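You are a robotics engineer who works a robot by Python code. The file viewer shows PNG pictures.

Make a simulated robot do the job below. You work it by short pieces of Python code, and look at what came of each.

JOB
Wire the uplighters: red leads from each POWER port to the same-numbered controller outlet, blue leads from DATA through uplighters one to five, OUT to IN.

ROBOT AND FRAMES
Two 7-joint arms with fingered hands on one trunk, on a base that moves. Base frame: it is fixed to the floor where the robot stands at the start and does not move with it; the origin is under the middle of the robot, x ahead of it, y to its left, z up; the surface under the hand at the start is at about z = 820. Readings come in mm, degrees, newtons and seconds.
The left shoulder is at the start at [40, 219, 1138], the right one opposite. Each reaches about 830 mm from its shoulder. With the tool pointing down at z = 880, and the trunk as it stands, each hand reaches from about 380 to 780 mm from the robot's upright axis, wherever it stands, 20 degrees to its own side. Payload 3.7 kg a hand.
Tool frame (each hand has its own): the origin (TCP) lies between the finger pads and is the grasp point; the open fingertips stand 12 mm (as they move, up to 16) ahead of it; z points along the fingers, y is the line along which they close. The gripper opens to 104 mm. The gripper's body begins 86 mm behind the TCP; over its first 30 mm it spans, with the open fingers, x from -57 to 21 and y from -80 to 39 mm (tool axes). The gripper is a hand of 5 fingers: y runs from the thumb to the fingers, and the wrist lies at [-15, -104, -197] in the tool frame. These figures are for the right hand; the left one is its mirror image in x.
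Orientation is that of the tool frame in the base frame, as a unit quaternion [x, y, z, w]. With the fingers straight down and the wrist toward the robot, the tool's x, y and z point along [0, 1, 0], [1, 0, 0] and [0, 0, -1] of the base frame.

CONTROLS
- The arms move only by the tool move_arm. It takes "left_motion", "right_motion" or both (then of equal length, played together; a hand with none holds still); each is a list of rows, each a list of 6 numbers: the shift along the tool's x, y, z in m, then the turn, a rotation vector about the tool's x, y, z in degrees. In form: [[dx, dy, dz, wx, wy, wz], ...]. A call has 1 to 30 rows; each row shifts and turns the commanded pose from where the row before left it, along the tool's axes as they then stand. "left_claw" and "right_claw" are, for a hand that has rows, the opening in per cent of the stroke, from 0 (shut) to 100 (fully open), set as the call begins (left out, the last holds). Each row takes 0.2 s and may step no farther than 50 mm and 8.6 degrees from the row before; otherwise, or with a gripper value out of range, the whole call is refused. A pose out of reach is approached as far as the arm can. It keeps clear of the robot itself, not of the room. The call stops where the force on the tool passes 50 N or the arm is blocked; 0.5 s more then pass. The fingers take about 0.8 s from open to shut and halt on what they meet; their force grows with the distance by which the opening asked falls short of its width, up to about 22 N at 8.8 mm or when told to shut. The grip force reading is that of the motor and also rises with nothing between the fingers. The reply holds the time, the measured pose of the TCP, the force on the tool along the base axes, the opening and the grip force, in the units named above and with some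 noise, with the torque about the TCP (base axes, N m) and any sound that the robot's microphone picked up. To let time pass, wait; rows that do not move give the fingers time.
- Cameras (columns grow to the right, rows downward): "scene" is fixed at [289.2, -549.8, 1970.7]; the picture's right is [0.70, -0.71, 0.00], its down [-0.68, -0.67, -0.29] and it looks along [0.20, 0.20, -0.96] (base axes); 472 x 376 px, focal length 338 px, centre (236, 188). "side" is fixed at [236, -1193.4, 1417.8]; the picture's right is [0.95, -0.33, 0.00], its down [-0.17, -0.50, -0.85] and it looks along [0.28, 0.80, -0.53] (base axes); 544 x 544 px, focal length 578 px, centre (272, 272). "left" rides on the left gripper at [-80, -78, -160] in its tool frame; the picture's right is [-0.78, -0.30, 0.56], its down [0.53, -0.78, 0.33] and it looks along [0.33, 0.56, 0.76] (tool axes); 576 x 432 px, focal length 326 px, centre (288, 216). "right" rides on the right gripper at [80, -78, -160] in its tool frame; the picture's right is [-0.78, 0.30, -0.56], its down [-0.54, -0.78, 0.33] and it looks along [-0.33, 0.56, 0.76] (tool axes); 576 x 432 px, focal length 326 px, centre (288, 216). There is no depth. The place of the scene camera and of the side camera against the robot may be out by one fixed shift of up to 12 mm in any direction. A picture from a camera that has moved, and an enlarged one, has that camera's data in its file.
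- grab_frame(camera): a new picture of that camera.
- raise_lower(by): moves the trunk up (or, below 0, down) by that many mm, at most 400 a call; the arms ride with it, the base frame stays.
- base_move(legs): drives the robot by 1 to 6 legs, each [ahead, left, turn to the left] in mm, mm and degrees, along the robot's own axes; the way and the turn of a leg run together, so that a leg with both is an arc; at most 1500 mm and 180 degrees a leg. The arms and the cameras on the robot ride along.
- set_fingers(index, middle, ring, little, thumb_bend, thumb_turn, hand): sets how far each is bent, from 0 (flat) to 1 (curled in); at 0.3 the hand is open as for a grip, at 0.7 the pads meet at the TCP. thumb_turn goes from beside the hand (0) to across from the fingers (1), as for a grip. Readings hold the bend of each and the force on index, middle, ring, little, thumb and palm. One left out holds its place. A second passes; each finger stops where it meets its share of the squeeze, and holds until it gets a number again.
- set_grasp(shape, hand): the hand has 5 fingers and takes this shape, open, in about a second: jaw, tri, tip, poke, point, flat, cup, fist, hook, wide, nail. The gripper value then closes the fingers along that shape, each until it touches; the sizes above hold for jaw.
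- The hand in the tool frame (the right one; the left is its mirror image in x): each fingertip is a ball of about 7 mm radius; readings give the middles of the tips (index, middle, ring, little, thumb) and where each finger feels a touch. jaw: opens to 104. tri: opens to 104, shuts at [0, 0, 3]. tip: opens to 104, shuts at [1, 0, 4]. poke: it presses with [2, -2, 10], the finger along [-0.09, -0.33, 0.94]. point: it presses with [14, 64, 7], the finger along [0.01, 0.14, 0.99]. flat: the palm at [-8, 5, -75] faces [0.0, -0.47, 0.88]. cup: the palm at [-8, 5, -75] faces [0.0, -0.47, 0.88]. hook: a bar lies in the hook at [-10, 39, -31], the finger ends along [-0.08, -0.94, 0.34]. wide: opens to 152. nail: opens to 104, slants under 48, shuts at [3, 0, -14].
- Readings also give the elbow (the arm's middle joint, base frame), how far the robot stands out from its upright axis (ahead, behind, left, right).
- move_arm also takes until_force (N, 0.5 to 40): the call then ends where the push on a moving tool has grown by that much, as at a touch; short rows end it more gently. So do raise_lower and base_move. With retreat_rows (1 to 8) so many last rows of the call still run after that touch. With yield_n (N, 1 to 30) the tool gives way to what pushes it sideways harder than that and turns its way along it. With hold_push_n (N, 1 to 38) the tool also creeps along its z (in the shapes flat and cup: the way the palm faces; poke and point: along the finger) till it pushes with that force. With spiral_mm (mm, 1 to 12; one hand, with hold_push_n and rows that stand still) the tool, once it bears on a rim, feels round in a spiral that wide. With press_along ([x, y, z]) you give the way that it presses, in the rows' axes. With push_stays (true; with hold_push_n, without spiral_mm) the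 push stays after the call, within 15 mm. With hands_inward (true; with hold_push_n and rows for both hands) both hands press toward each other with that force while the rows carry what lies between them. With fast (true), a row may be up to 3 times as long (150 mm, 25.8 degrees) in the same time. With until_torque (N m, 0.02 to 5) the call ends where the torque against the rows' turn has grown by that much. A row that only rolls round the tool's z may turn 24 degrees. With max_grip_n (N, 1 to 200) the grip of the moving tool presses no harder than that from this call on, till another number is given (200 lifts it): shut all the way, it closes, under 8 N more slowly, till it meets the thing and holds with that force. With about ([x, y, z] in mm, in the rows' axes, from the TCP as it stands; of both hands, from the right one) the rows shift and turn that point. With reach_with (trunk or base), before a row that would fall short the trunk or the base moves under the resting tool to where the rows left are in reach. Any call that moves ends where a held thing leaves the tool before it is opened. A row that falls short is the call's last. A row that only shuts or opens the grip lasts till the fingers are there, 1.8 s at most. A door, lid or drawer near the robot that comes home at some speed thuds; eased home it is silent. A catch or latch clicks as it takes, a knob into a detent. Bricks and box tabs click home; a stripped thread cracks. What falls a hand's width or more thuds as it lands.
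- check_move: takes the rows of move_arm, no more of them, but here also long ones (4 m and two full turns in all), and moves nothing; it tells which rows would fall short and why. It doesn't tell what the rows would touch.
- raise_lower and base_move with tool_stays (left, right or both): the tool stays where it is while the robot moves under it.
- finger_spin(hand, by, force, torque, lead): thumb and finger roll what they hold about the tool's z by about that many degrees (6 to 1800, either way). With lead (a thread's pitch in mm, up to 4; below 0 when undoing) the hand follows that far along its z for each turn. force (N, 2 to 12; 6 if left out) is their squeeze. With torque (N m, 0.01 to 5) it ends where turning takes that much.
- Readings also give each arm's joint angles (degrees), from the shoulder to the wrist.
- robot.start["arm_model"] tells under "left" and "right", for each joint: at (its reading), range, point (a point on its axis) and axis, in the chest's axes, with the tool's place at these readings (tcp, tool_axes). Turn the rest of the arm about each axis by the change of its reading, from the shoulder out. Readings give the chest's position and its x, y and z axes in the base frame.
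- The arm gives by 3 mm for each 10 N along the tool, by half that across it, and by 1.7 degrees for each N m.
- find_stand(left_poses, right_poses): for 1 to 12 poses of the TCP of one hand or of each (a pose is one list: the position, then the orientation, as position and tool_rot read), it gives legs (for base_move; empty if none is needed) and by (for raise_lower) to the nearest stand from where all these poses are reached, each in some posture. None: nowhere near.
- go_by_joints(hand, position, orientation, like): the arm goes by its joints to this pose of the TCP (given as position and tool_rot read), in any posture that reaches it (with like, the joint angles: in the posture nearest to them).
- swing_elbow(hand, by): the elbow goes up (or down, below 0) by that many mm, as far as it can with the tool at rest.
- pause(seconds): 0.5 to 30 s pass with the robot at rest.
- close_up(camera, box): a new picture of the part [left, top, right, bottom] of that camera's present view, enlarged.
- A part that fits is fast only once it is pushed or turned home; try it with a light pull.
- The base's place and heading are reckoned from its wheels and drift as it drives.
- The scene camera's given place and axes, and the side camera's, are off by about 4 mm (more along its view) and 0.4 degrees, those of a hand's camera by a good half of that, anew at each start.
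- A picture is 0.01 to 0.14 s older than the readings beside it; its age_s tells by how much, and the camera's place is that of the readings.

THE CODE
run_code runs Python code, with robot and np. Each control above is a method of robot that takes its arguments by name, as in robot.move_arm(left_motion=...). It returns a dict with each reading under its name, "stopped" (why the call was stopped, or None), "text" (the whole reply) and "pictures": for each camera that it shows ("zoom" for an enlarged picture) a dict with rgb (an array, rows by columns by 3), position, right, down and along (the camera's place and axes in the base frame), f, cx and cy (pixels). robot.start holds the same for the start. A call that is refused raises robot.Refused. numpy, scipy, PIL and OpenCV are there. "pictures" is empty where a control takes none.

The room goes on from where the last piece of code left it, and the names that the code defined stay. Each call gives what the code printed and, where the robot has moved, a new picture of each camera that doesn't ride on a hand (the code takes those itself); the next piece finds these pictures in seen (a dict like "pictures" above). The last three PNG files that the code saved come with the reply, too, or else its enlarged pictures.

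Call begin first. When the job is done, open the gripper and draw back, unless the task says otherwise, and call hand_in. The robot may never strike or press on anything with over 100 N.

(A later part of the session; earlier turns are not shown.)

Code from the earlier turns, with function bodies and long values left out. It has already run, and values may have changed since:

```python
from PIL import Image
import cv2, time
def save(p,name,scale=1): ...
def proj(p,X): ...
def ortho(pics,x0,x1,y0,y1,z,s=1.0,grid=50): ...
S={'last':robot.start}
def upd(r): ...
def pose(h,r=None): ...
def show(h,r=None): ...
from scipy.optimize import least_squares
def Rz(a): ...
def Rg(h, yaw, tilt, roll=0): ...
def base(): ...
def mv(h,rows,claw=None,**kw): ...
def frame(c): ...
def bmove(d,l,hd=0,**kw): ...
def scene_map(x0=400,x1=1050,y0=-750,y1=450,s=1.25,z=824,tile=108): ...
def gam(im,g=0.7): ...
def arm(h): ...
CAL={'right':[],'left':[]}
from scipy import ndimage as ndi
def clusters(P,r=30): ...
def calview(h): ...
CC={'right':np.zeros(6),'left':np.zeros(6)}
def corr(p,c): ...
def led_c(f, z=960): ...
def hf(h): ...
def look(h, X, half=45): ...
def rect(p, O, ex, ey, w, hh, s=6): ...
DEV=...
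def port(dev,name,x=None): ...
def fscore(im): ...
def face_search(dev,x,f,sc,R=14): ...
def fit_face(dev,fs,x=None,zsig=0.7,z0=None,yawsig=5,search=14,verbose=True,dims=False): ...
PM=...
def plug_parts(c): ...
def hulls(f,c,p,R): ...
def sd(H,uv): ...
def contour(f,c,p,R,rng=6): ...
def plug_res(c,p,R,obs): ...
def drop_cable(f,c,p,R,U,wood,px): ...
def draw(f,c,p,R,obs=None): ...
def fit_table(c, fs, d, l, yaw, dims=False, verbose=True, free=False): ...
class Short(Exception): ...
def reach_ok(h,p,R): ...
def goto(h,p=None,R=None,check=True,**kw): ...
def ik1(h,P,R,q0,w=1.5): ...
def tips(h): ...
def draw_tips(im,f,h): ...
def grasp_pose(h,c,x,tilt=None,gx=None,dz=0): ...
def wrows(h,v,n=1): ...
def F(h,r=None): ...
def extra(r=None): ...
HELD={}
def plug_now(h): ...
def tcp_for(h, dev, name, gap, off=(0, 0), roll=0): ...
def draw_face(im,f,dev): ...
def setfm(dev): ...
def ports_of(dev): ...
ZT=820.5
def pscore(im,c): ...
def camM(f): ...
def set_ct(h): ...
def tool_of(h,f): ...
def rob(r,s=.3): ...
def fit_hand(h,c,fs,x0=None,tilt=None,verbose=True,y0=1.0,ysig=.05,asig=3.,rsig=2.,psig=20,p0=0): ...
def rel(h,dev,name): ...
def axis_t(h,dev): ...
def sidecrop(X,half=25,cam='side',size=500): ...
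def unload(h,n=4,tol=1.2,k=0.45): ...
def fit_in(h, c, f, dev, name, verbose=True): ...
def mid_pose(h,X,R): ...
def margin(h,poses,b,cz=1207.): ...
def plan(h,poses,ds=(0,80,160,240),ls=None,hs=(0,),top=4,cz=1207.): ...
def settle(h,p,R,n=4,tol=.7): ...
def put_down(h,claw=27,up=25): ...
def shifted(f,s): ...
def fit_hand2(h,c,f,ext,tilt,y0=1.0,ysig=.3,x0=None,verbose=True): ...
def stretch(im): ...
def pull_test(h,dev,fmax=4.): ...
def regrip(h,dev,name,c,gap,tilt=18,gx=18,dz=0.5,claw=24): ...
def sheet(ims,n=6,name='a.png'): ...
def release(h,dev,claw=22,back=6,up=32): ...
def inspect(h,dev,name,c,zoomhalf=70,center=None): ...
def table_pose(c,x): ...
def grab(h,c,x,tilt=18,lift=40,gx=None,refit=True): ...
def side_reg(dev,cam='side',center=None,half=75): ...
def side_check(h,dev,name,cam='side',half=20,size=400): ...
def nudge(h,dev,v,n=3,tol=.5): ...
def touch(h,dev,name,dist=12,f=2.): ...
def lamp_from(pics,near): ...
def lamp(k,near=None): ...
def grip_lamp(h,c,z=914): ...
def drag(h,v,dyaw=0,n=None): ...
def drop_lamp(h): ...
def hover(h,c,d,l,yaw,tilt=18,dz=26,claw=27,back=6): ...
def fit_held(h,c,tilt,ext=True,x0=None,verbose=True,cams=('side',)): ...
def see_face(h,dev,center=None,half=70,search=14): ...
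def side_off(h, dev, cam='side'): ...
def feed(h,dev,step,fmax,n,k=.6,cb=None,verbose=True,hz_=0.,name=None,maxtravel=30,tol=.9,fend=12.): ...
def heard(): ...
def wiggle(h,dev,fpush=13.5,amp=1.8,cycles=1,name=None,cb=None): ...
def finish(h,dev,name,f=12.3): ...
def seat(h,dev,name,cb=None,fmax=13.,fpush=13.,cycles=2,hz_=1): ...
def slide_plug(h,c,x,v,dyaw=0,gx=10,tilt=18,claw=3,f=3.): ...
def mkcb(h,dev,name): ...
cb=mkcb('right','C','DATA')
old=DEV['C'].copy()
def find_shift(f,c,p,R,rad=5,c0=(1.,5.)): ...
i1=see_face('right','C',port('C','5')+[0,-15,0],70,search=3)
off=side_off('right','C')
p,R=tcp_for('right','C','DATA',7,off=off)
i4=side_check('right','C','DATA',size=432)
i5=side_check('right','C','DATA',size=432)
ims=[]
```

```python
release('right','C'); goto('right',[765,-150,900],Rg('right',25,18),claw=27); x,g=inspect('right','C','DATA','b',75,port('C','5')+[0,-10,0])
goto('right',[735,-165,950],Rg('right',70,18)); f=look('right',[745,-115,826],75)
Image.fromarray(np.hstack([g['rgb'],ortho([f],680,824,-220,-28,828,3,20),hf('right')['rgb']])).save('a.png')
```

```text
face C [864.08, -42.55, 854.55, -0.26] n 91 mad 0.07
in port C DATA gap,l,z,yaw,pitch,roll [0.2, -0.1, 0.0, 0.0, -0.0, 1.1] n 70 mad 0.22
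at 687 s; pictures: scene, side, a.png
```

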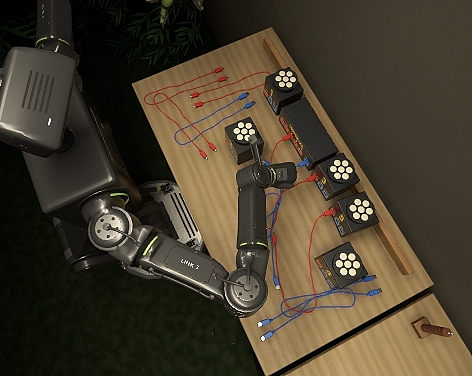

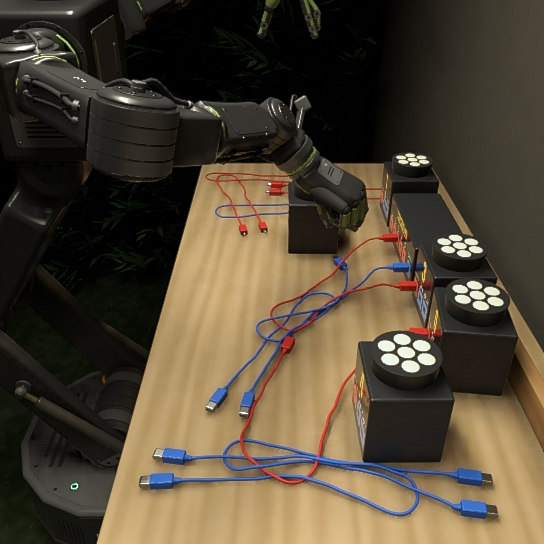

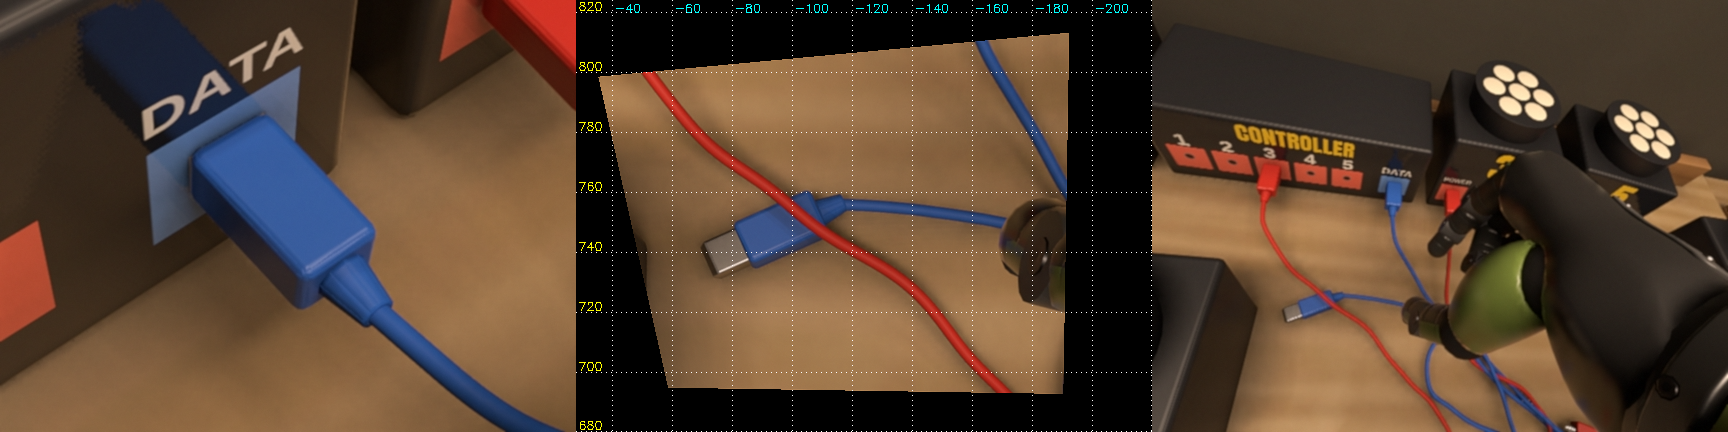

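```python
x=np.array([747,-95,112.]); goto('right',[735,-120,930],Rg('right',100,18),claw=3)
slide_plug('right','b',np.array([747,-95,108.]),[-44,-10],gx=5)
r=mv('right',wrows('right',[0,-25,40],4),claw=27); f=look('right',[715,-105,826],75)
Image.fromarray(np.hstack([ortho([f],650,794,-220,-28,828,3,20),hf('right')['rgb']])).save('a.png')
```

```text
goto short right [-2.2  1.3 -2.2] 0.1 []
on top [742.4 -86.5 839.8] [-0.  -0.1  2.6]
[ 2.4 -0.   5.2] []
at 702 s; pictures: scene, side, a.png
```

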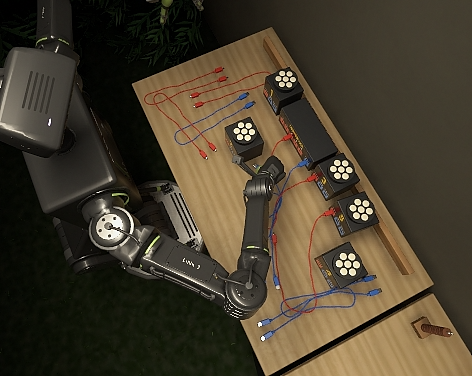

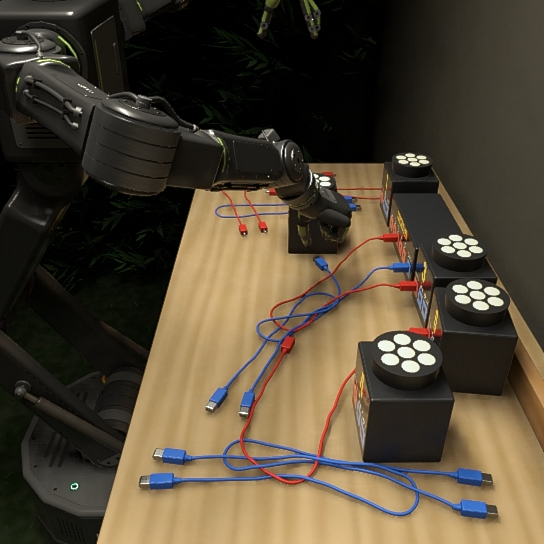

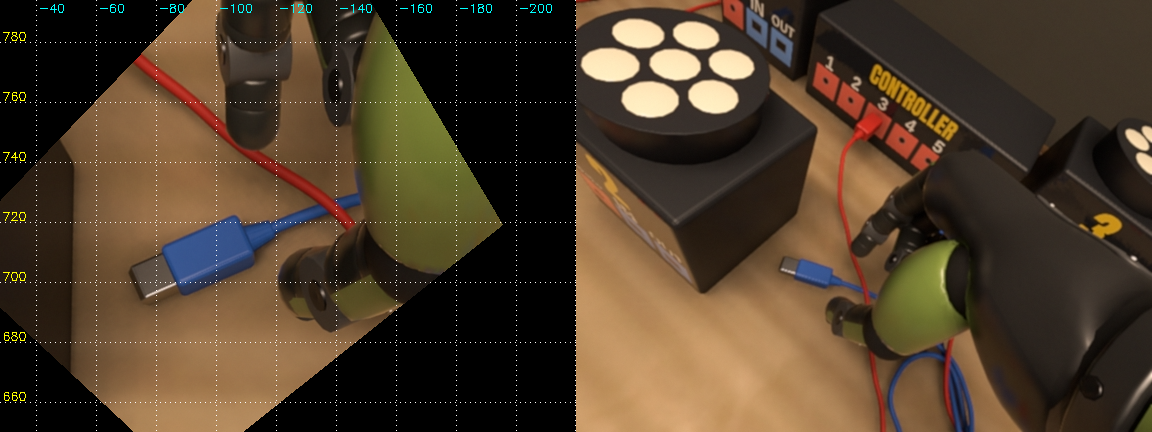

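```python
def grab(h,c,x,tilt=18,lift=40,gx=None,refit=True,up=0.7):
    p,R=grasp_pose(h,c,x,tilt,gx,dz=16); goto(h,p,R)
    f=look(h,[x[0],x[1],826],45)
    if refit:
        x2,(pp,RR)=fit_table(c,[f],*x[:3])
        if np.hypot(*(x2[:2]-x[:2]))>6 or abs(x2[2]-x[2])>6: 
            Image.fromarray(np.hstack([draw(f,c,pp,RR),draw(f,c,*table_pose(c,x))])).save('a.png'); raise Exception('fits disagree')
        x=x2
    else: pp,RR=table_pose(c,x)
    p,R=grasp_pose(h,c,x,tilt,gx,dz=6); e=settle(h,p,R,n=2,tol=1.0)
    r=mv(h,wrows(h,[0,0,-9],9),until_force=2.5); r=mv(h,[[0]*6]*2)
    for i in range(4):
        fz=F(h)[2]
        if 0.6<fz<1.8: break
        r=mv(h,wrows(h,[0,0,np.clip((fz-1.2)*0.5,-0.8,1.5)])+[[0]*6]*2)
    if up: r=mv(h,wrows(h,[0,0,up+0.35*F(h)[2]])+[[0]*6]*2)
    mid=pose(h)[0]+pose(h)[1]@[0,0,3.6]; print('F',F(h).round(1),'mid',mid,'err',(pose(h)[0]-p)[:2])
    if mid[2]>ZT+12.5: raise Exception('fingers stand high')
    r=mv(h,[[0]*6]*10,claw=0); w=r[h+'_gripper_width']; g=r[h+'_grip_force']; S['zg']=(pose(h)[0]+pose(h)[1]@[0,0,3.6])[2]
    r=mv(h,wrows(h,[0,0,lift],max(2,int(lift/8)))); print('zg',S['zg'].round(1),'width',w,r[h+'_gripper_width'],'grip',g,r[h+'_grip_force'],extra())
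    return np.hstack([draw(f,c,pp,RR),fit_held(h,c,tilt,ext=False)])
x,im=hover('right','b',709,-97,112,tilt=12,back=10)
im2=grab('right','b',x,tilt=12,lift=30)
goto('right',[715,-150,880],Rg('right',70,12)); goto('right',[770,-150,890],Rg('right',0,10)); show('right')
print([margin('right',[([822,-130,895],Rg('right',0,10)),([822,0,890],Rg('right',0,10)),([822,120,860],Rg('right',0,10)),([770,60,900],Rg('right',30,10))],b) for b in [(230,120,0),(230,120,20),(250,130,25),(240,140,35)]])
Image.fromarray(gam(im2,.8)).save('a.png')
```

```text
plug b [710.2, -99.59, 113.56, 0.07, 0.0, 0.0] n 169 mad 0.18
plug b [709.59, -97.45, 113.76, 0.09, 0.0, 0.0] n 136 mad 0.24
F [ 0.   0.3 -0. ] mid [ 710.4 -101.4  829.8] err [-0.9 -0. ]
zg 829.7 width 11.1 11.1 grip 21.5 21.9 []
held [17.7, 1.5, -1.5, 2.0, -0.0, 1.6] n 136 mad 0.15
right t 722.7 p [ 768.9 -150.2  890. ] F [0.1 1.  0.4] w 11.1 g 22.5 ff [20.3, 0.1, 0.0, 0.1, 20.3, 0.0] stop None
[[24.802895301786435, 21.425804032311433, -1, 26.812604273185144], [20.459630584307646, 19.64095364118603, 19.483721455674484, 21.926781973289877], [18.081527109748492, 18.10532178025052, 19.41078956451041, 19.29242561475398], [17.40895392052451, 15.758496442436126, 18.716200132930467, 15.972555023755348]]
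at 723 s; pictures: scene, side, a.png
```

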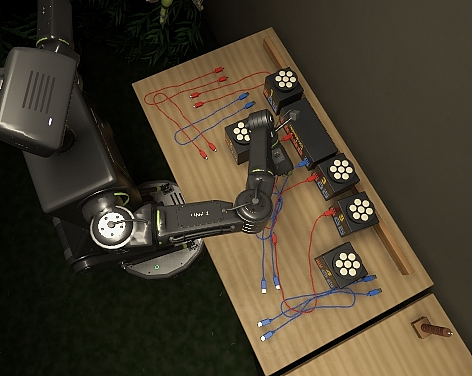

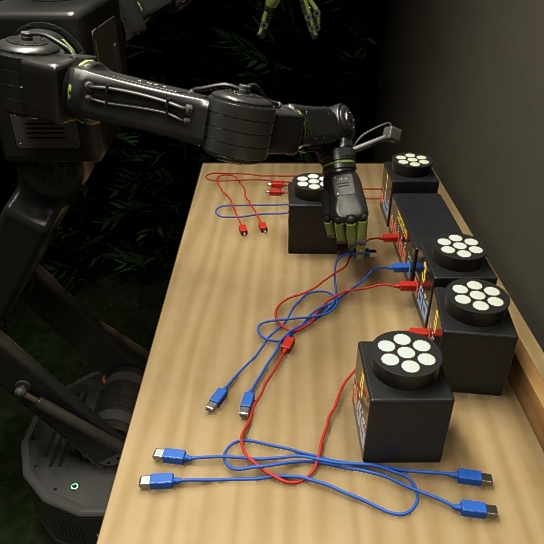

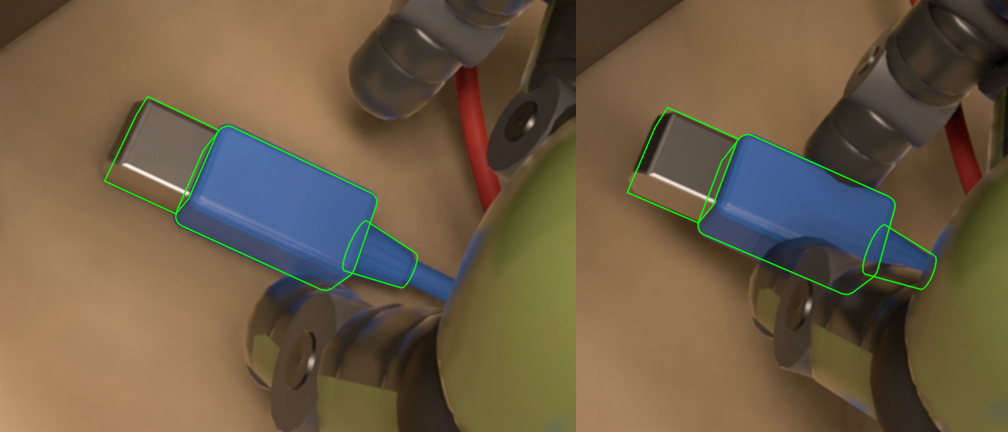

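```python
r=bmove(235,120,20,tool_stays='right'); show('right'); arm('right')
goto('right',[820,-125,897],Rg('right',0,8))
r=goto('right',[820,20,897],step=5,until_force=4); show('right')
if not r['stopped']: r=goto('right',[815,125,897],step=5,until_force=4); show('right')
arm('right'); Image.fromarray(np.hstack([look('side',[790,-50,860],170)['rgb'],cv2.resize(hf('right')['rgb'],(725,544))])).save('a.png')
```

```text
base [235.2 122.   20.1] None
right t 728.1 p [ 768.9 -149.9  890.1] F [-0.5  0.5  0.6] w 11.1 g 22.0 ff [20.1, 0.0, 0.1, 0.0, 20.2, 0.0] stop None
right q [  82.7   65.6 -104.2  108.  -123.   102.2  -20.8] elbow [ 582.2 -282.8 1180.5] chest [ 237.5  121.7 1202.7]
right t 735.4 p [820.2  18.2 895.7] F [-0.3 -0.5  0.2] w 10.3 g 22.0 ff [20.0, 0.1, 0.0, 0.1, 19.2, 0.0] stop None
goto short right [1.6 2.5 0.6] 0.0 []
right t 740.3 p [816.6 127.5 897.6] F [-0.4  0.2 -0.5] w 10.6 g 22.3 ff [21.4, 0.0, 0.0, 0.1, 20.8, 0.0] stop None
right q [  87.5   14.9 -109.7   66.6 -102.2  103.7  -15.7] elbow [ 662.   -25.6 1190. ] chest [ 237.3  123.8 1207.7]
at 740 s; pictures: scene, side, a.png
```

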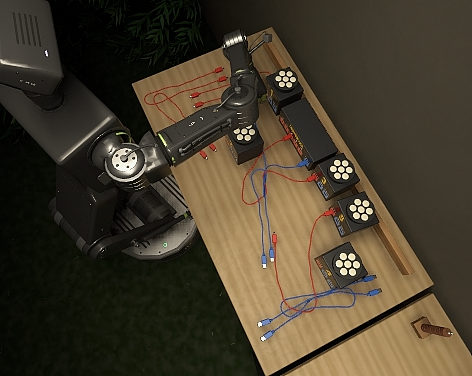

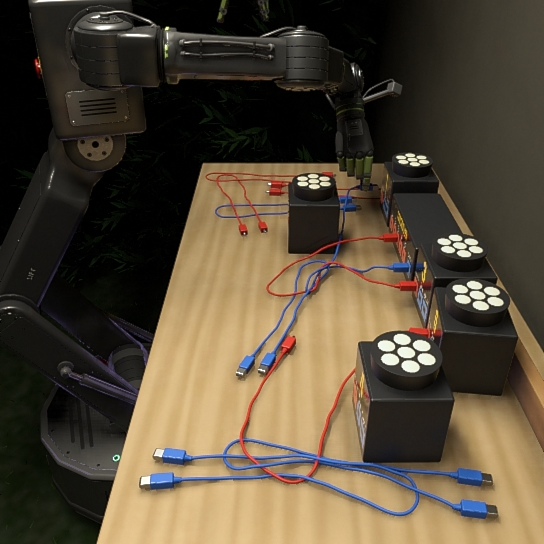

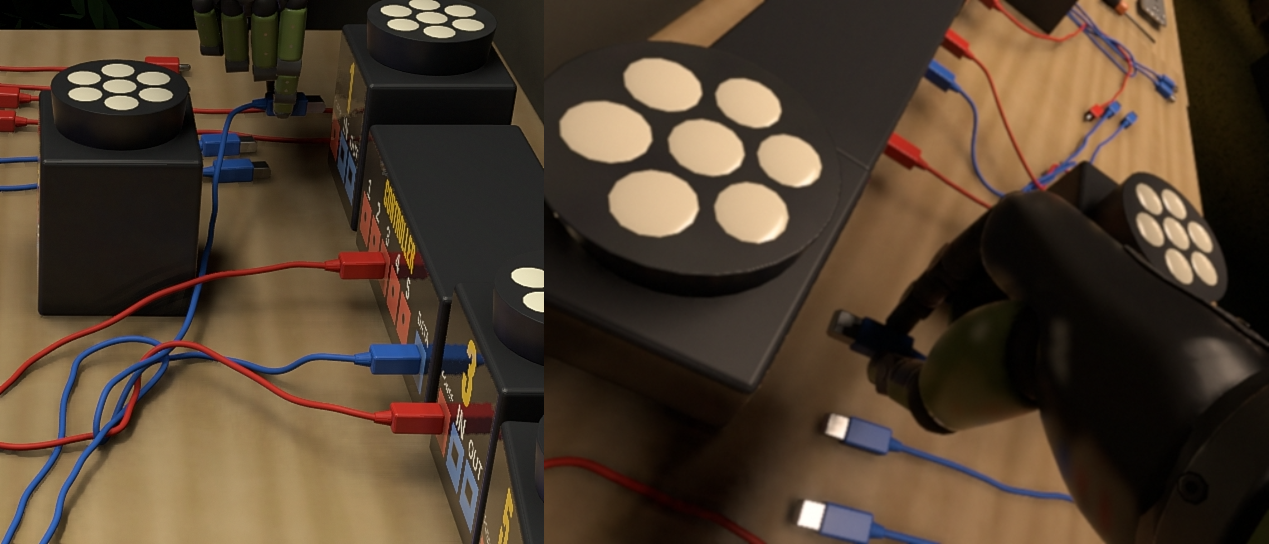

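```python
goto('right',[822,108,860],Rg('right',0,12)); put_down('right',up=50); f=look('right',[820,120,826],70)
goto('right',[810,130,1000]); goto('right',[700,0,1010],Rg('right',40,15)); bmove(20,60,0)
Image.fromarray(scene_map()).save('a.png')
```

```text
goto short right [-0.4 -4.3 -0.8] 0.2 []
base [12.5 56.6 -0.6] None
at 754 s; pictures: scene, side, a.png
```

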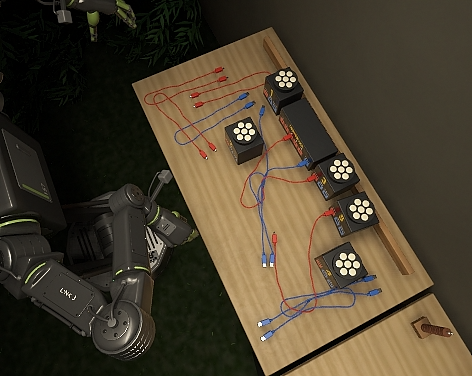

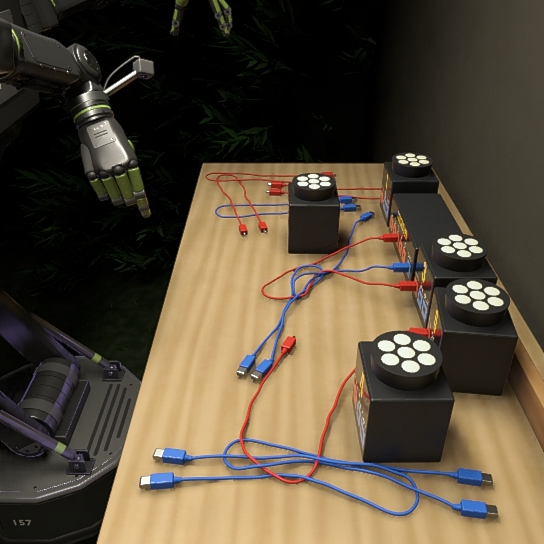

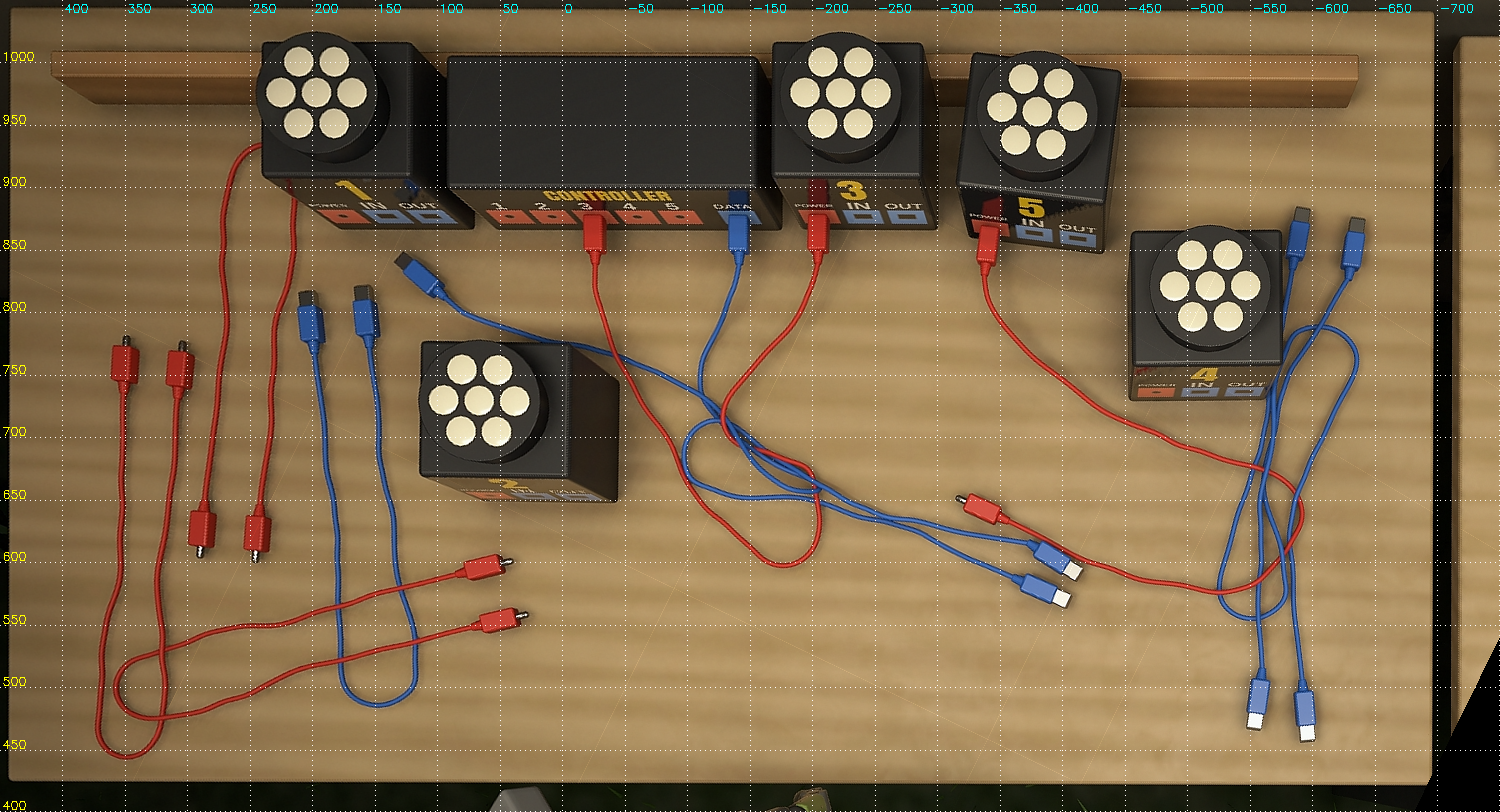

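```python
def go_base(d,l,hd=0,stay=False):
    b=base()
    if stay: return bmove(d,l,hd,tool_stays='right')
    return bmove(d,l,hd)
def line_up(h,dev,name,gap=7,rollk=1.,off=None,reg=True,center=None,via=None):
    i3=side_reg(dev,center=center) if reg else None
    if off is None: off=side_off(h,dev)
    p,R=tcp_for(h,dev,name,gap,off=off,roll=HELD[h]['x'][5]*(1-rollk))
    if via is not None:
        goto(h,p+np.array(via),R); r=goto(h,p,R,step=6,until_force=4)
        if r['stopped']: raise Exception('touched on the way')
    print('settle',settle(h,p,R),'rel',rel(h,dev,name)); S['off']=np.array(off); return side_check(h,dev,name,size=432)
def enter(h,dev,name,offs=((0,0),(2.2,-.8),(-2.2,.8),(.8,2),(-.8,-2),(3,1.5),(-3,-1.5)),need=1.8,cb=None):
    Rp=Rz(DEV[dev][3]); r0=rel(h,dev,name)
    for i,o in enumerate(offs):
        if i>0 or np.any(o):
            if i>0: mv(h,wrows(h,Rp@[-5,0,0],2))
            r=rel(h,dev,name); nudge(h,dev,[min(0,-4-r[0]),r0[1]+o[0]-r[1],r0[2]+o[1]-r[2]],n=2,tol=.6)
        r=mv(h,wrows(h,Rp@[14,0,0],20),until_force=1.5); mv(h,[[0]*6]*2)
        l=feed(h,dev,1.0,3.6,10,hz_=1,name=name,verbose=False,k=.5); print('try',o,'end',l[-1],'max',l[:,0].max().round(1))
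        if cb: cb()
        if l[-2:,0].mean()>need or S['snap']: return True
    return False
bmove(170,-110,0); goto('right',[640,-340,980],Rg('right',65,18))
x,im=hover('right','r',640,-344,65); im2=grab('right','r',x,tilt=15)
goto('right',[690,-250,890],Rg('right',20,15)); go_base(230,50,0,stay=True)
goto('right',[765,-150,895],Rg('right',25,15)); show('right'); i1=see_face('right','C',port('C','5')+[0,10,0],75)
goto('right',[780,-130,890],Rg('right',0,15)); i2=fit_held('right','r',15); i4=line_up('right','C','5',rollk=.5,center=port('C','4'))
Image.fromarray(np.hstack([gam(i2,.8),i4,i1[:,72:504]])).save('a.png')
```

```text
base [ 171.9 -109.6   -0.1] None
plug r [641.87, -342.74, 65.32, 0.65, 0.0, 0.0] n 148 mad 0.31
plug r [640.74, -343.88, 64.66, 1.04, 0.0, 0.0] n 147 mad 0.32
F [0.1 0.2 0.2] mid [ 638.5 -348.4  829.7] err [-0.4 -0.6]
zg 829.8 width 6.4 6.4 grip 22.3 22.1 []
held [19.0, 3.3, -1.5, 5.7, -1.7, 0.2] n 144 mad 0.17
base [230.5  53.1  -0.2] None
goto short right [ 1.9  2.7 -1.2] 0.4 []
right t 781.9 p [ 766.9 -147.3  893.8] F [ 0.8 -1.2 -0.6] w 5.7 g 22.0 ff [22.0, 0.1, 0.1, 0.1, 21.6, 0.0] stop None
face C [865.67, -42.43, 855.26, -0.1] n 93 mad 0.12
held [18.9, 3.1, -1.5, 9.9, -0.8, 1.3, 4.6, 1.5] n 292 mad 0.26
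reg side C [3.2 5.2] n 119 mad 0.21
side asks [1.6 3.4]
settle [-0.4 -0.2  0. ] rel [-7.4  1.3  3.4]
at 785 s; pictures: scene, side, a.png
```

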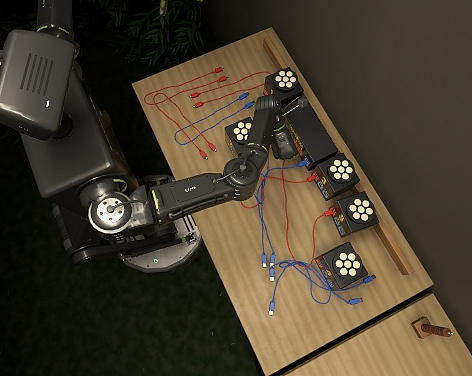

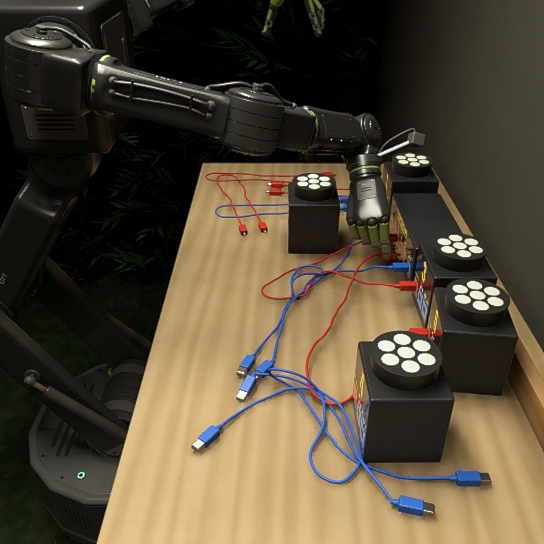

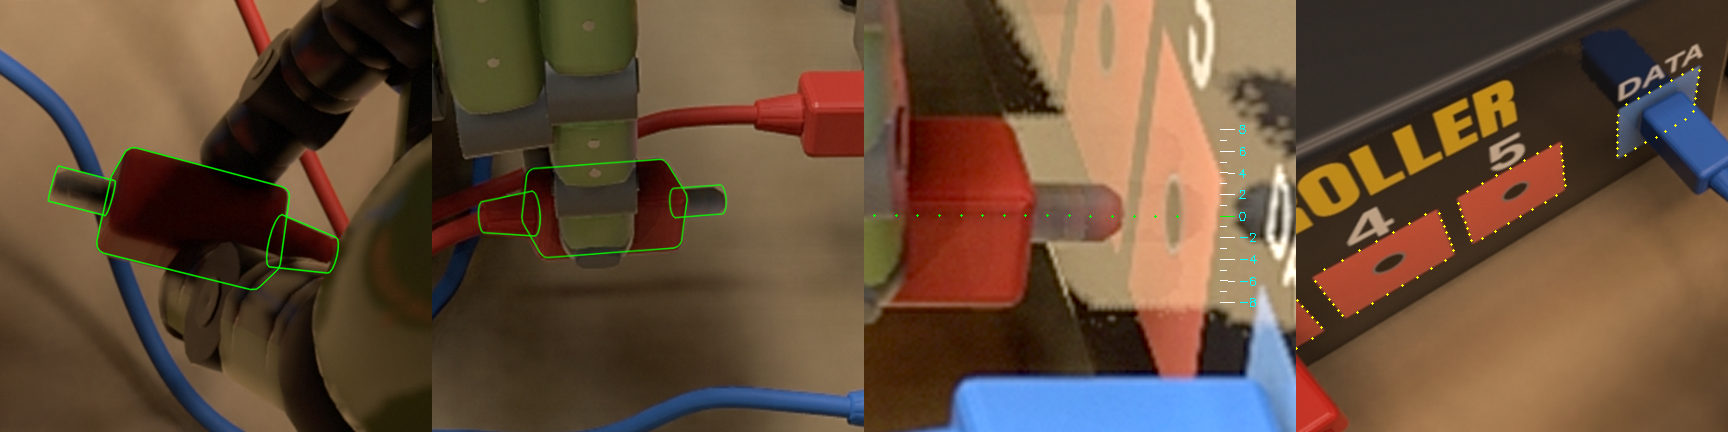

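```python
ims=[]; cb=mkcb('right','C','5')
ok=enter('right','C','5',offs=((0,0),(2.2,-.8),(-2.2,.8)),cb=cb); print(ok); show('right')
if ok: l=feed('right','C',1.2,9,16,cb=cb,hz_=3.5,name='5'); show('right')
sheet(ims[-8:],8)
```

```text
try (0, 0) end [ 1.   4.   2.6 -4.2 -0.6  0.2] max 1.6
try (2.2, -0.8) end [ 2.5  1.9  2.7 -4.7 -0.7  0.2] max 2.5
True
right t 802.3 p [ 839.2 -109.4  862.9] F [-4.2 -0.7  1. ] w 5.5 g 21.4 ff [21.3, 0.0, 0.0, 0.0, 20.6, 0.0] stop None
0 [3.  1.7 3.1] F [-5.9 -0.3  0.9] 22.4 
1 [3.6 1.9 3.6] F [-6.9 -0.   1. ] 22.0 
2 [4.  1.6 3.8] F [-8.3  0.2  1.4] 22.5 
3 [5.1 1.3 2.4] F [-10.   -0.4   1.5] 21.9 
right t 806.1 p [ 841.8 -110.   862.7] F [-10.5   0.1   2. ] w 5.4 g 21.9 ff [22.6, 0.0, 0.0, 0.0, 22.2, 0.1] stop None
at 806 s; pictures: scene, side, a.png
```

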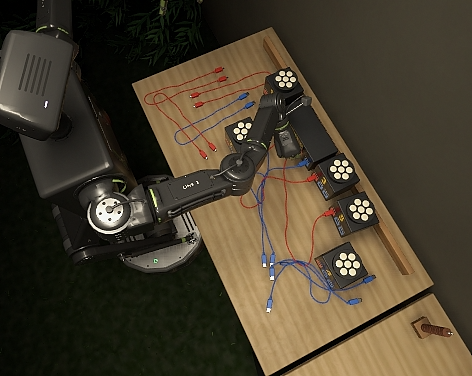

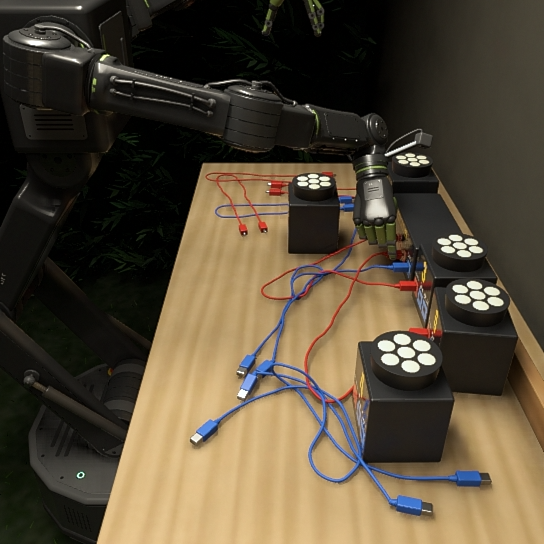

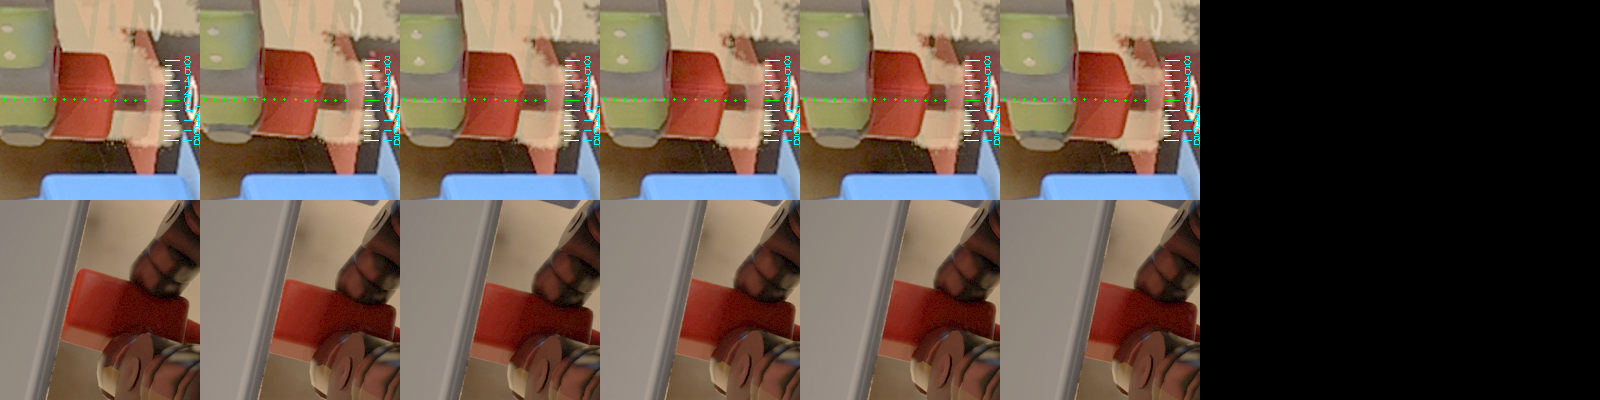

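```python
ims=[]; ok=seat('right','C','5',cb=cb,hz_=3.5,cycles=1); print(ok); show('right'); sheet(ims[-8:],8)
```

```text
feed 5 snap True
[[  5.4   1.2   2.6 -11.1  -0.7   1.5]
 [  9.9   2.7   2.6 -10.2  -0.1   1. ]
 [  8.1   1.6   1.1 -14.8   0.1   1. ]]
True
right t 810.6 p [ 844.8 -109.8  861.4] F [-14.8  -0.8   1.3] w 5.4 g 21.5 ff [21.8, 0.1, 0.1, 0.1, 21.9, 0.1] stop None
at 811 s; pictures: scene, side, a.png
```

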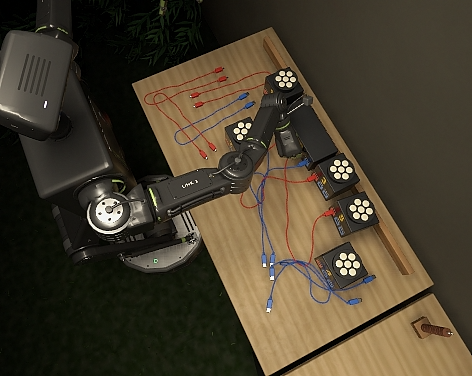

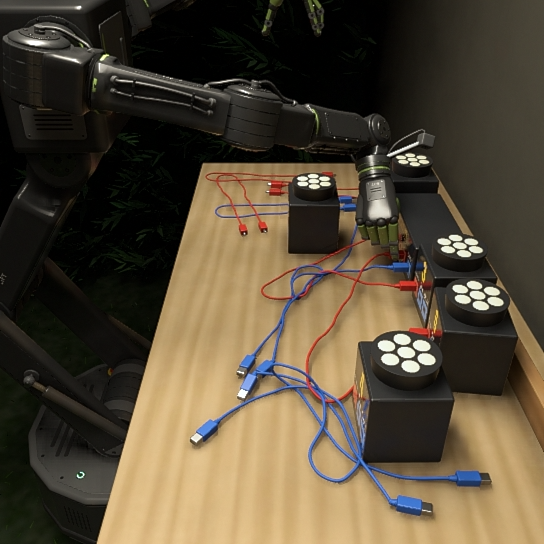

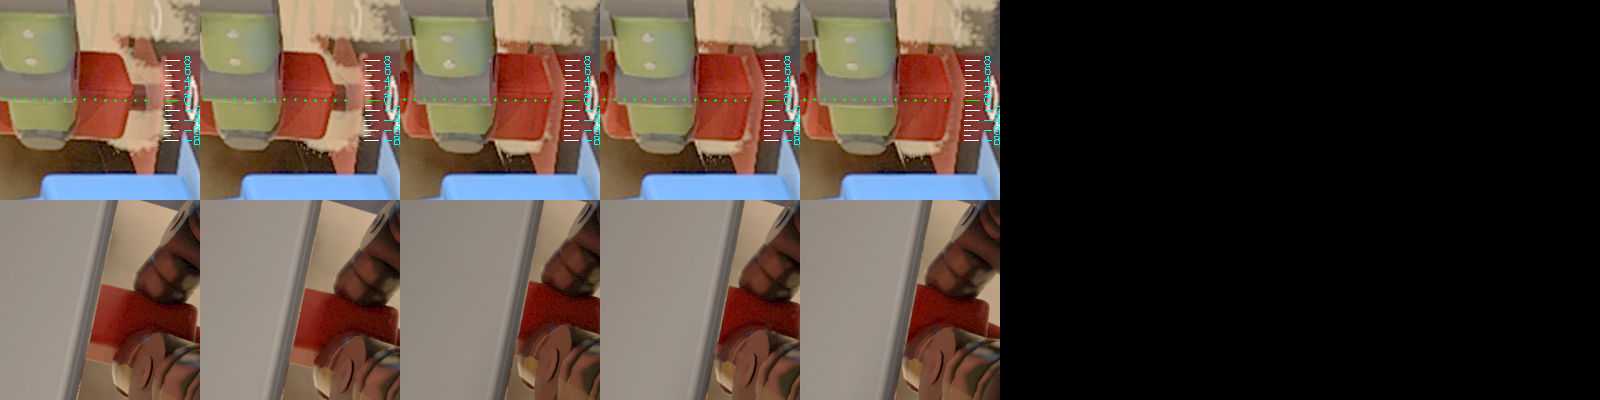

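```python
release('right','C',claw=20); goto('right',[770,-150,905],Rg('right',30,15),claw=27); x,g=inspect('right','C','5','r',75,port('C','5')+[0,10,0])
def park(h,z=1090):
    b=base(); sg=1 if h=='right' else -1; p=pose(h)[0]
    if p[2]<1000: goto(h,[p[0],p[1],1005])
    goto(h,np.array([b[0],b[1],0])+Rz(b[2])@[400,-sg*330,z],Rg(h,b[2]+sg*65,5))
park('right'); arm('right')
bmove(200,-170,0)
r=upd(robot.set_grasp(shape='tip',hand='left')); mv('left',[[0]*6]*3,27); print(S['last']['left_fingertips'])
for p,yaw,tilt,roll in [([630,40,1040],-80,0,0),([650,30,1030],-50,15,0),([690,-30,1030],-25,25,0),([700,-60,1025],0,20,0),([720,-40,1020],-10,5,0),([690,20,1040],-40,0,20),([700,-50,1040],-15,15,-15),([620,60,1050],-100,0,15)]:
    try: goto('left',p,Rg('left',yaw,tilt,roll)); print(calview('left'),np.array(S['last']['left_joint angles']))
    except Short as e: print('skip',p,str(e)[:200])
save(g,'a.png'); save(frame('left'),'b.png')
```

```text
face C [866.59, -42.54, 855.48, -0.19] n 90 mad 0.08
in port C 5 gap,l,z,yaw,pitch,roll [1.0, -0.1, 0.0, 1.4, -0.4, 2.4] n 71 mad 0.17
goto short right [-2.9 -0.8 -2.3] 0.2 []
right q [ 113.1   82.7  -95.6  133.9 -110.8   87.  -103.2] elbow [ 328.2 -479.2 1226.6] chest [ 232.4   53.5 1206.7]
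base [ 200.2 -174.9   -0.3] None
[[-0.4, 21.1, 4.2], [7.6, -4.2, -47.6], [24.9, -6.9, -56.0], [35.7, -7.7, -61.1], [-0.2, -21.9, 2.6]]
13 [  88.7   59.7  -81.2  132.5 -122.1   90.6  -99.2]
14 [  84.8   55.1  -81.4  132.1 -129.1   98.8  -63.1]
9 [  90.3   34.7  -90.3  119.9 -129.1  110.4  -28.7]
goto short left [2.7 0.3 2.2] 0.4 []
9 [  98.2   17.  -100.    98.3 -108.   115.6   -6.6]
goto short left [-2.6 -0.8 -1.6] 0.3 []
8 [ 106.    17.3 -110.3   89.7  -97.   104.4  -30.6]
7 [ 118.    22.7 -124.9  115.8 -114.6  101.   -41.6]
6 [ 111.8   29.  -109.2  105.1  -96.4   90.2  -24.9]
10 [ 120.2   77.6 -120.9  142.6 -135.8   58.1 -109.3]
at 850 s; pictures: scene, side, a.png, b.png
```

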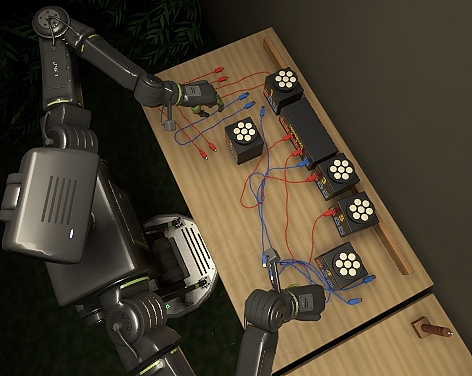

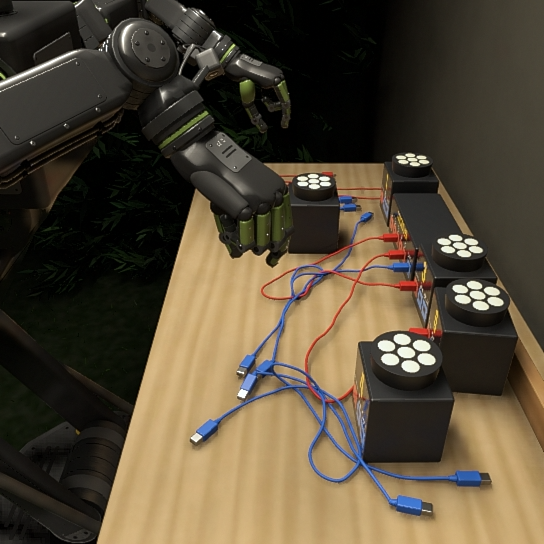

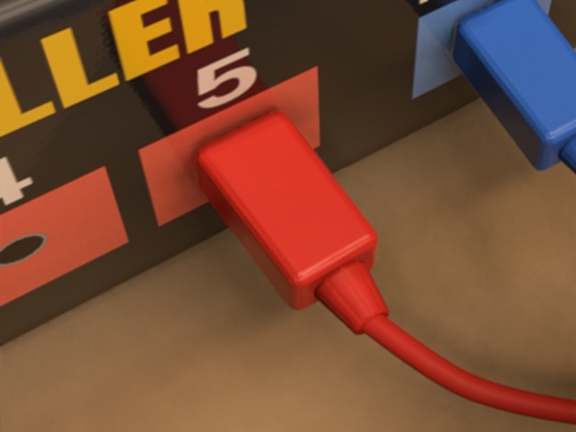

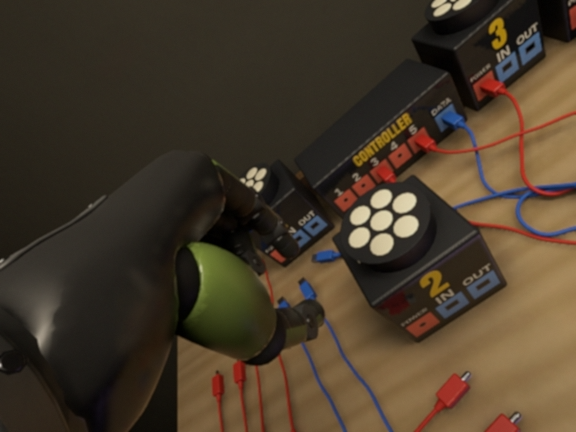

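```python
def bundle2(h):
    obs=[];L=[]
    for vi,(ps_,fs) in enumerate(CAL[h]):
        for f in fs:
            for uv,c in led_c(f,957):
                D=[np.linalg.norm(c-x) for x in L]
                if D and min(D)<11: j=int(np.argmin(D))
                else: L.append(c); j=len(L)-1
                obs.append((vi,f,uv,j))
    L=np.array(L)
    def res(x):
        X=x[6:].reshape(-1,3)
        return np.r_[np.concatenate([rob((proj(corr(f,x[:6]),X[j])-uv)/f['f']*np.linalg.norm(X[j]-f['position']),.7) for vi,f,uv,j in obs]),x[:3]*.8,x[3:6]*6,(X-L).ravel()*.003,(X[:,2]-957)*.3]
    s=least_squares(res,np.r_[np.zeros(6),L.ravel()])
    e=s.fun[:2*len(obs)].reshape(-1,2); print('n',len(obs),len(L),'rms mm',e.std().round(2),'c',np.round(s.x[:6],2).tolist())
    print([np.round(e[np.array([o[0]==vi for o in obs])].mean(0),1).tolist() for vi in range(len(CAL[h]))])
    X=s.x[6:].reshape(-1,3); print(clusters(X)); return s.x[:6]
CC['left']=bundle2('left'); set_ct('left')
print([margin('left',[grasp_pose('left','r',[552,45,-77],15)],b) for b in [(200,-170,0),(120,-170,0),(60,-130,0)]])
bmove(80,-130,0)
goto('left',[540,60,980],Rg('left',-77,15))
x,im=hover('left','r',552,45,-77,tilt=15); f=look('left',[552,45,835],55)
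Image.fromarray(np.hstack([im,draw_tips(f['rgb'].copy(),f,'left')])).save('a.png')
```

```text
n 69 15 rms mm 0.51 c [-1.11, -1.21, 1.5, -0.03, -0.11, -0.15]
[[-0.1, -0.1], [-0.6, -0.0], [0.6, 0.9], [-0.7, -0.5], [0.9, -0.1], [-0.3, -0.1], [0.2, 0.5], [0.4, -0.1]]
[[913.9 115.6 958.8]
 [699.    1.  956.6]]
[ -79.6  -74.9 -160.5]
[[-1], [4.781599982699731], [9.445165950256438]]
base [  75.4 -129.4    0. ] None
goto short left [ 1.7 -2.7 -1.1] 0.3 []
plug r [550.76, 39.69, -76.97, 5.56, 0.0, 0.0] n 152 mad 0.23
at 860 s; pictures: scene, side, a.png
```

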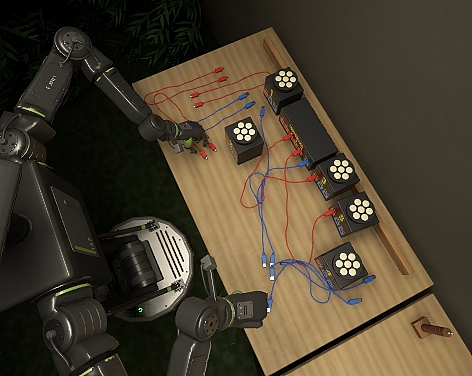

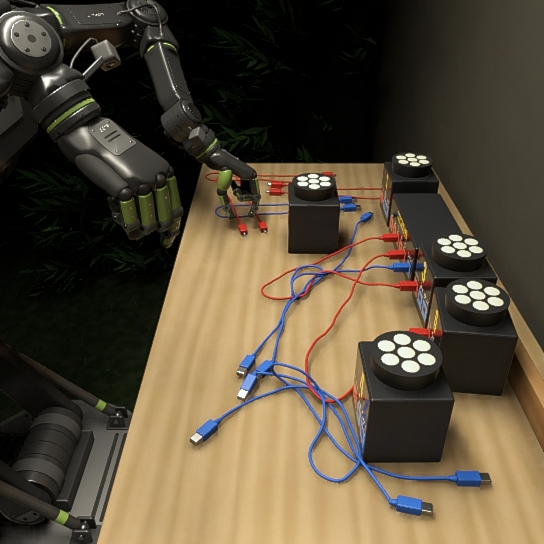

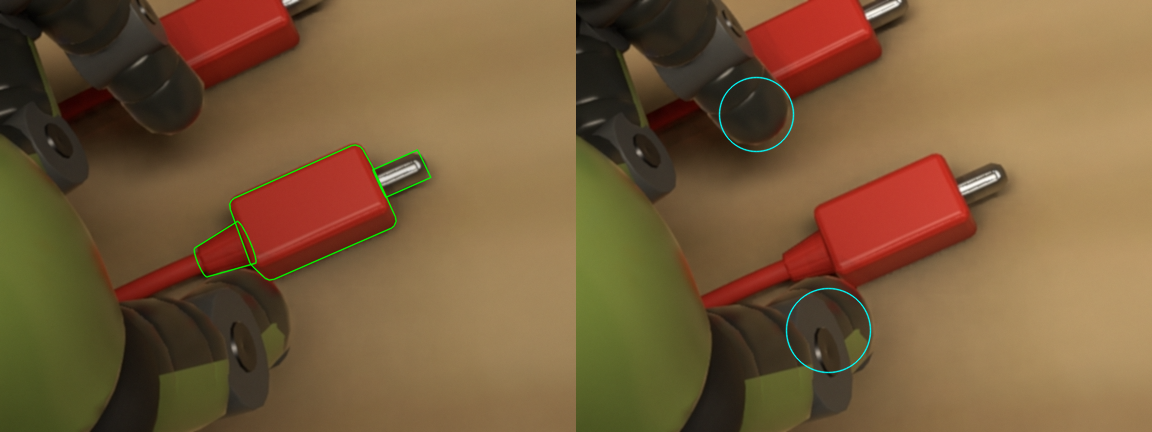

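```python
def fit_table(c,fs,d,l,yaw,verbose=True):
    def P(x):
        R=Rz(x[2]); return np.array([x[0],x[1],ZT+PM[c]['H']/2+x[3]])+R[:,0]*PM[c]['L']/2,R
    x=np.array([d,l,yaw,0.]); f=fs[0]
    sc,_=pscore(f['rgb'],c); top=rect(dict(f,rgb=sc),[d,l,ZT+PM[c]['H']*.6],[0,-1,0],[1,0,0],70,70,2)>0.33
    dt=ndi.uniform_filter(ndi.binary_opening(top,np.ones((15,15))).astype(float),3); lab,n=ndi.label(dt>.5)
    if n:
        cm=np.array(ndi.center_of_mass(dt,lab,range(1,n+1))); k=np.linalg.norm(cm-70,axis=1).argmin(); x[0]+=(70-cm[k,0])/2; x[1]+=(70-cm[k,1])/2
    for rng in (5,3,2):
        p,R=P(x); obs=[drop_cable(f,c,p,R,*contour(f,c,p,R,rng)) for f in fs]
        s=least_squares(lambda y:np.r_[rob(plug_res(c,*P(y),obs)),y[3]/.3],x,max_nfev=30); x=s.x
    if verbose: print('plug',c,np.round(x,1).tolist(),'n',len(s.fun),'mad',np.median(np.abs(s.fun)).round(2))
    return x,P(x)
x,_=fit_table('r',[f],*x[:3])
im2=grab('left','r',x,tilt=12,up=0.3)
goto('left',[545,20,885],Rg('left',-40,12)); goto('left',[545,-20,885],Rg('left',0,12)); arm('left'); show('left')
i2=fit_held('left','r',12)
Image.fromarray(gam(np.hstack([im2,i2]),.8)).save('a.png')
```

```text
plug r [552.6, 40.4, -76.9, 0.1] n 143 mad 0.38
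plug r [553.4, 41.4, -76.8, 0.1] n 140 mad 0.44
F [ 0.1 -0.  -0.3] mid [553.7  45.  829.4] err [ 1.2 -0.6]
zg 829.4 width 12.6 12.7 grip 22.0 22.3 []
held [20.4, 4.0, -1.5, 6.4, 0.3, -0.4] n 119 mad 0.28
left q [  87.3   12.9 -111.2   93.4 -109.4  104.1   -3.1] elbow [ 429.2  141.3 1184.9] chest [  79.4 -131.8 1208.2]
left t 875.8 p [545.4 -20.5 886.3] F [-0.5  0.   0. ] w 11.9 g 22.0 ff [19.3, 0.1, 0.1, 0.1, 19.3, 0.0] stop None
held [17.4, 3.8, -1.5, -2.1, -0.4, 0.2, 0.9, 5.4] n 281 mad 0.27
at 876 s; pictures: scene, side, a.png
```

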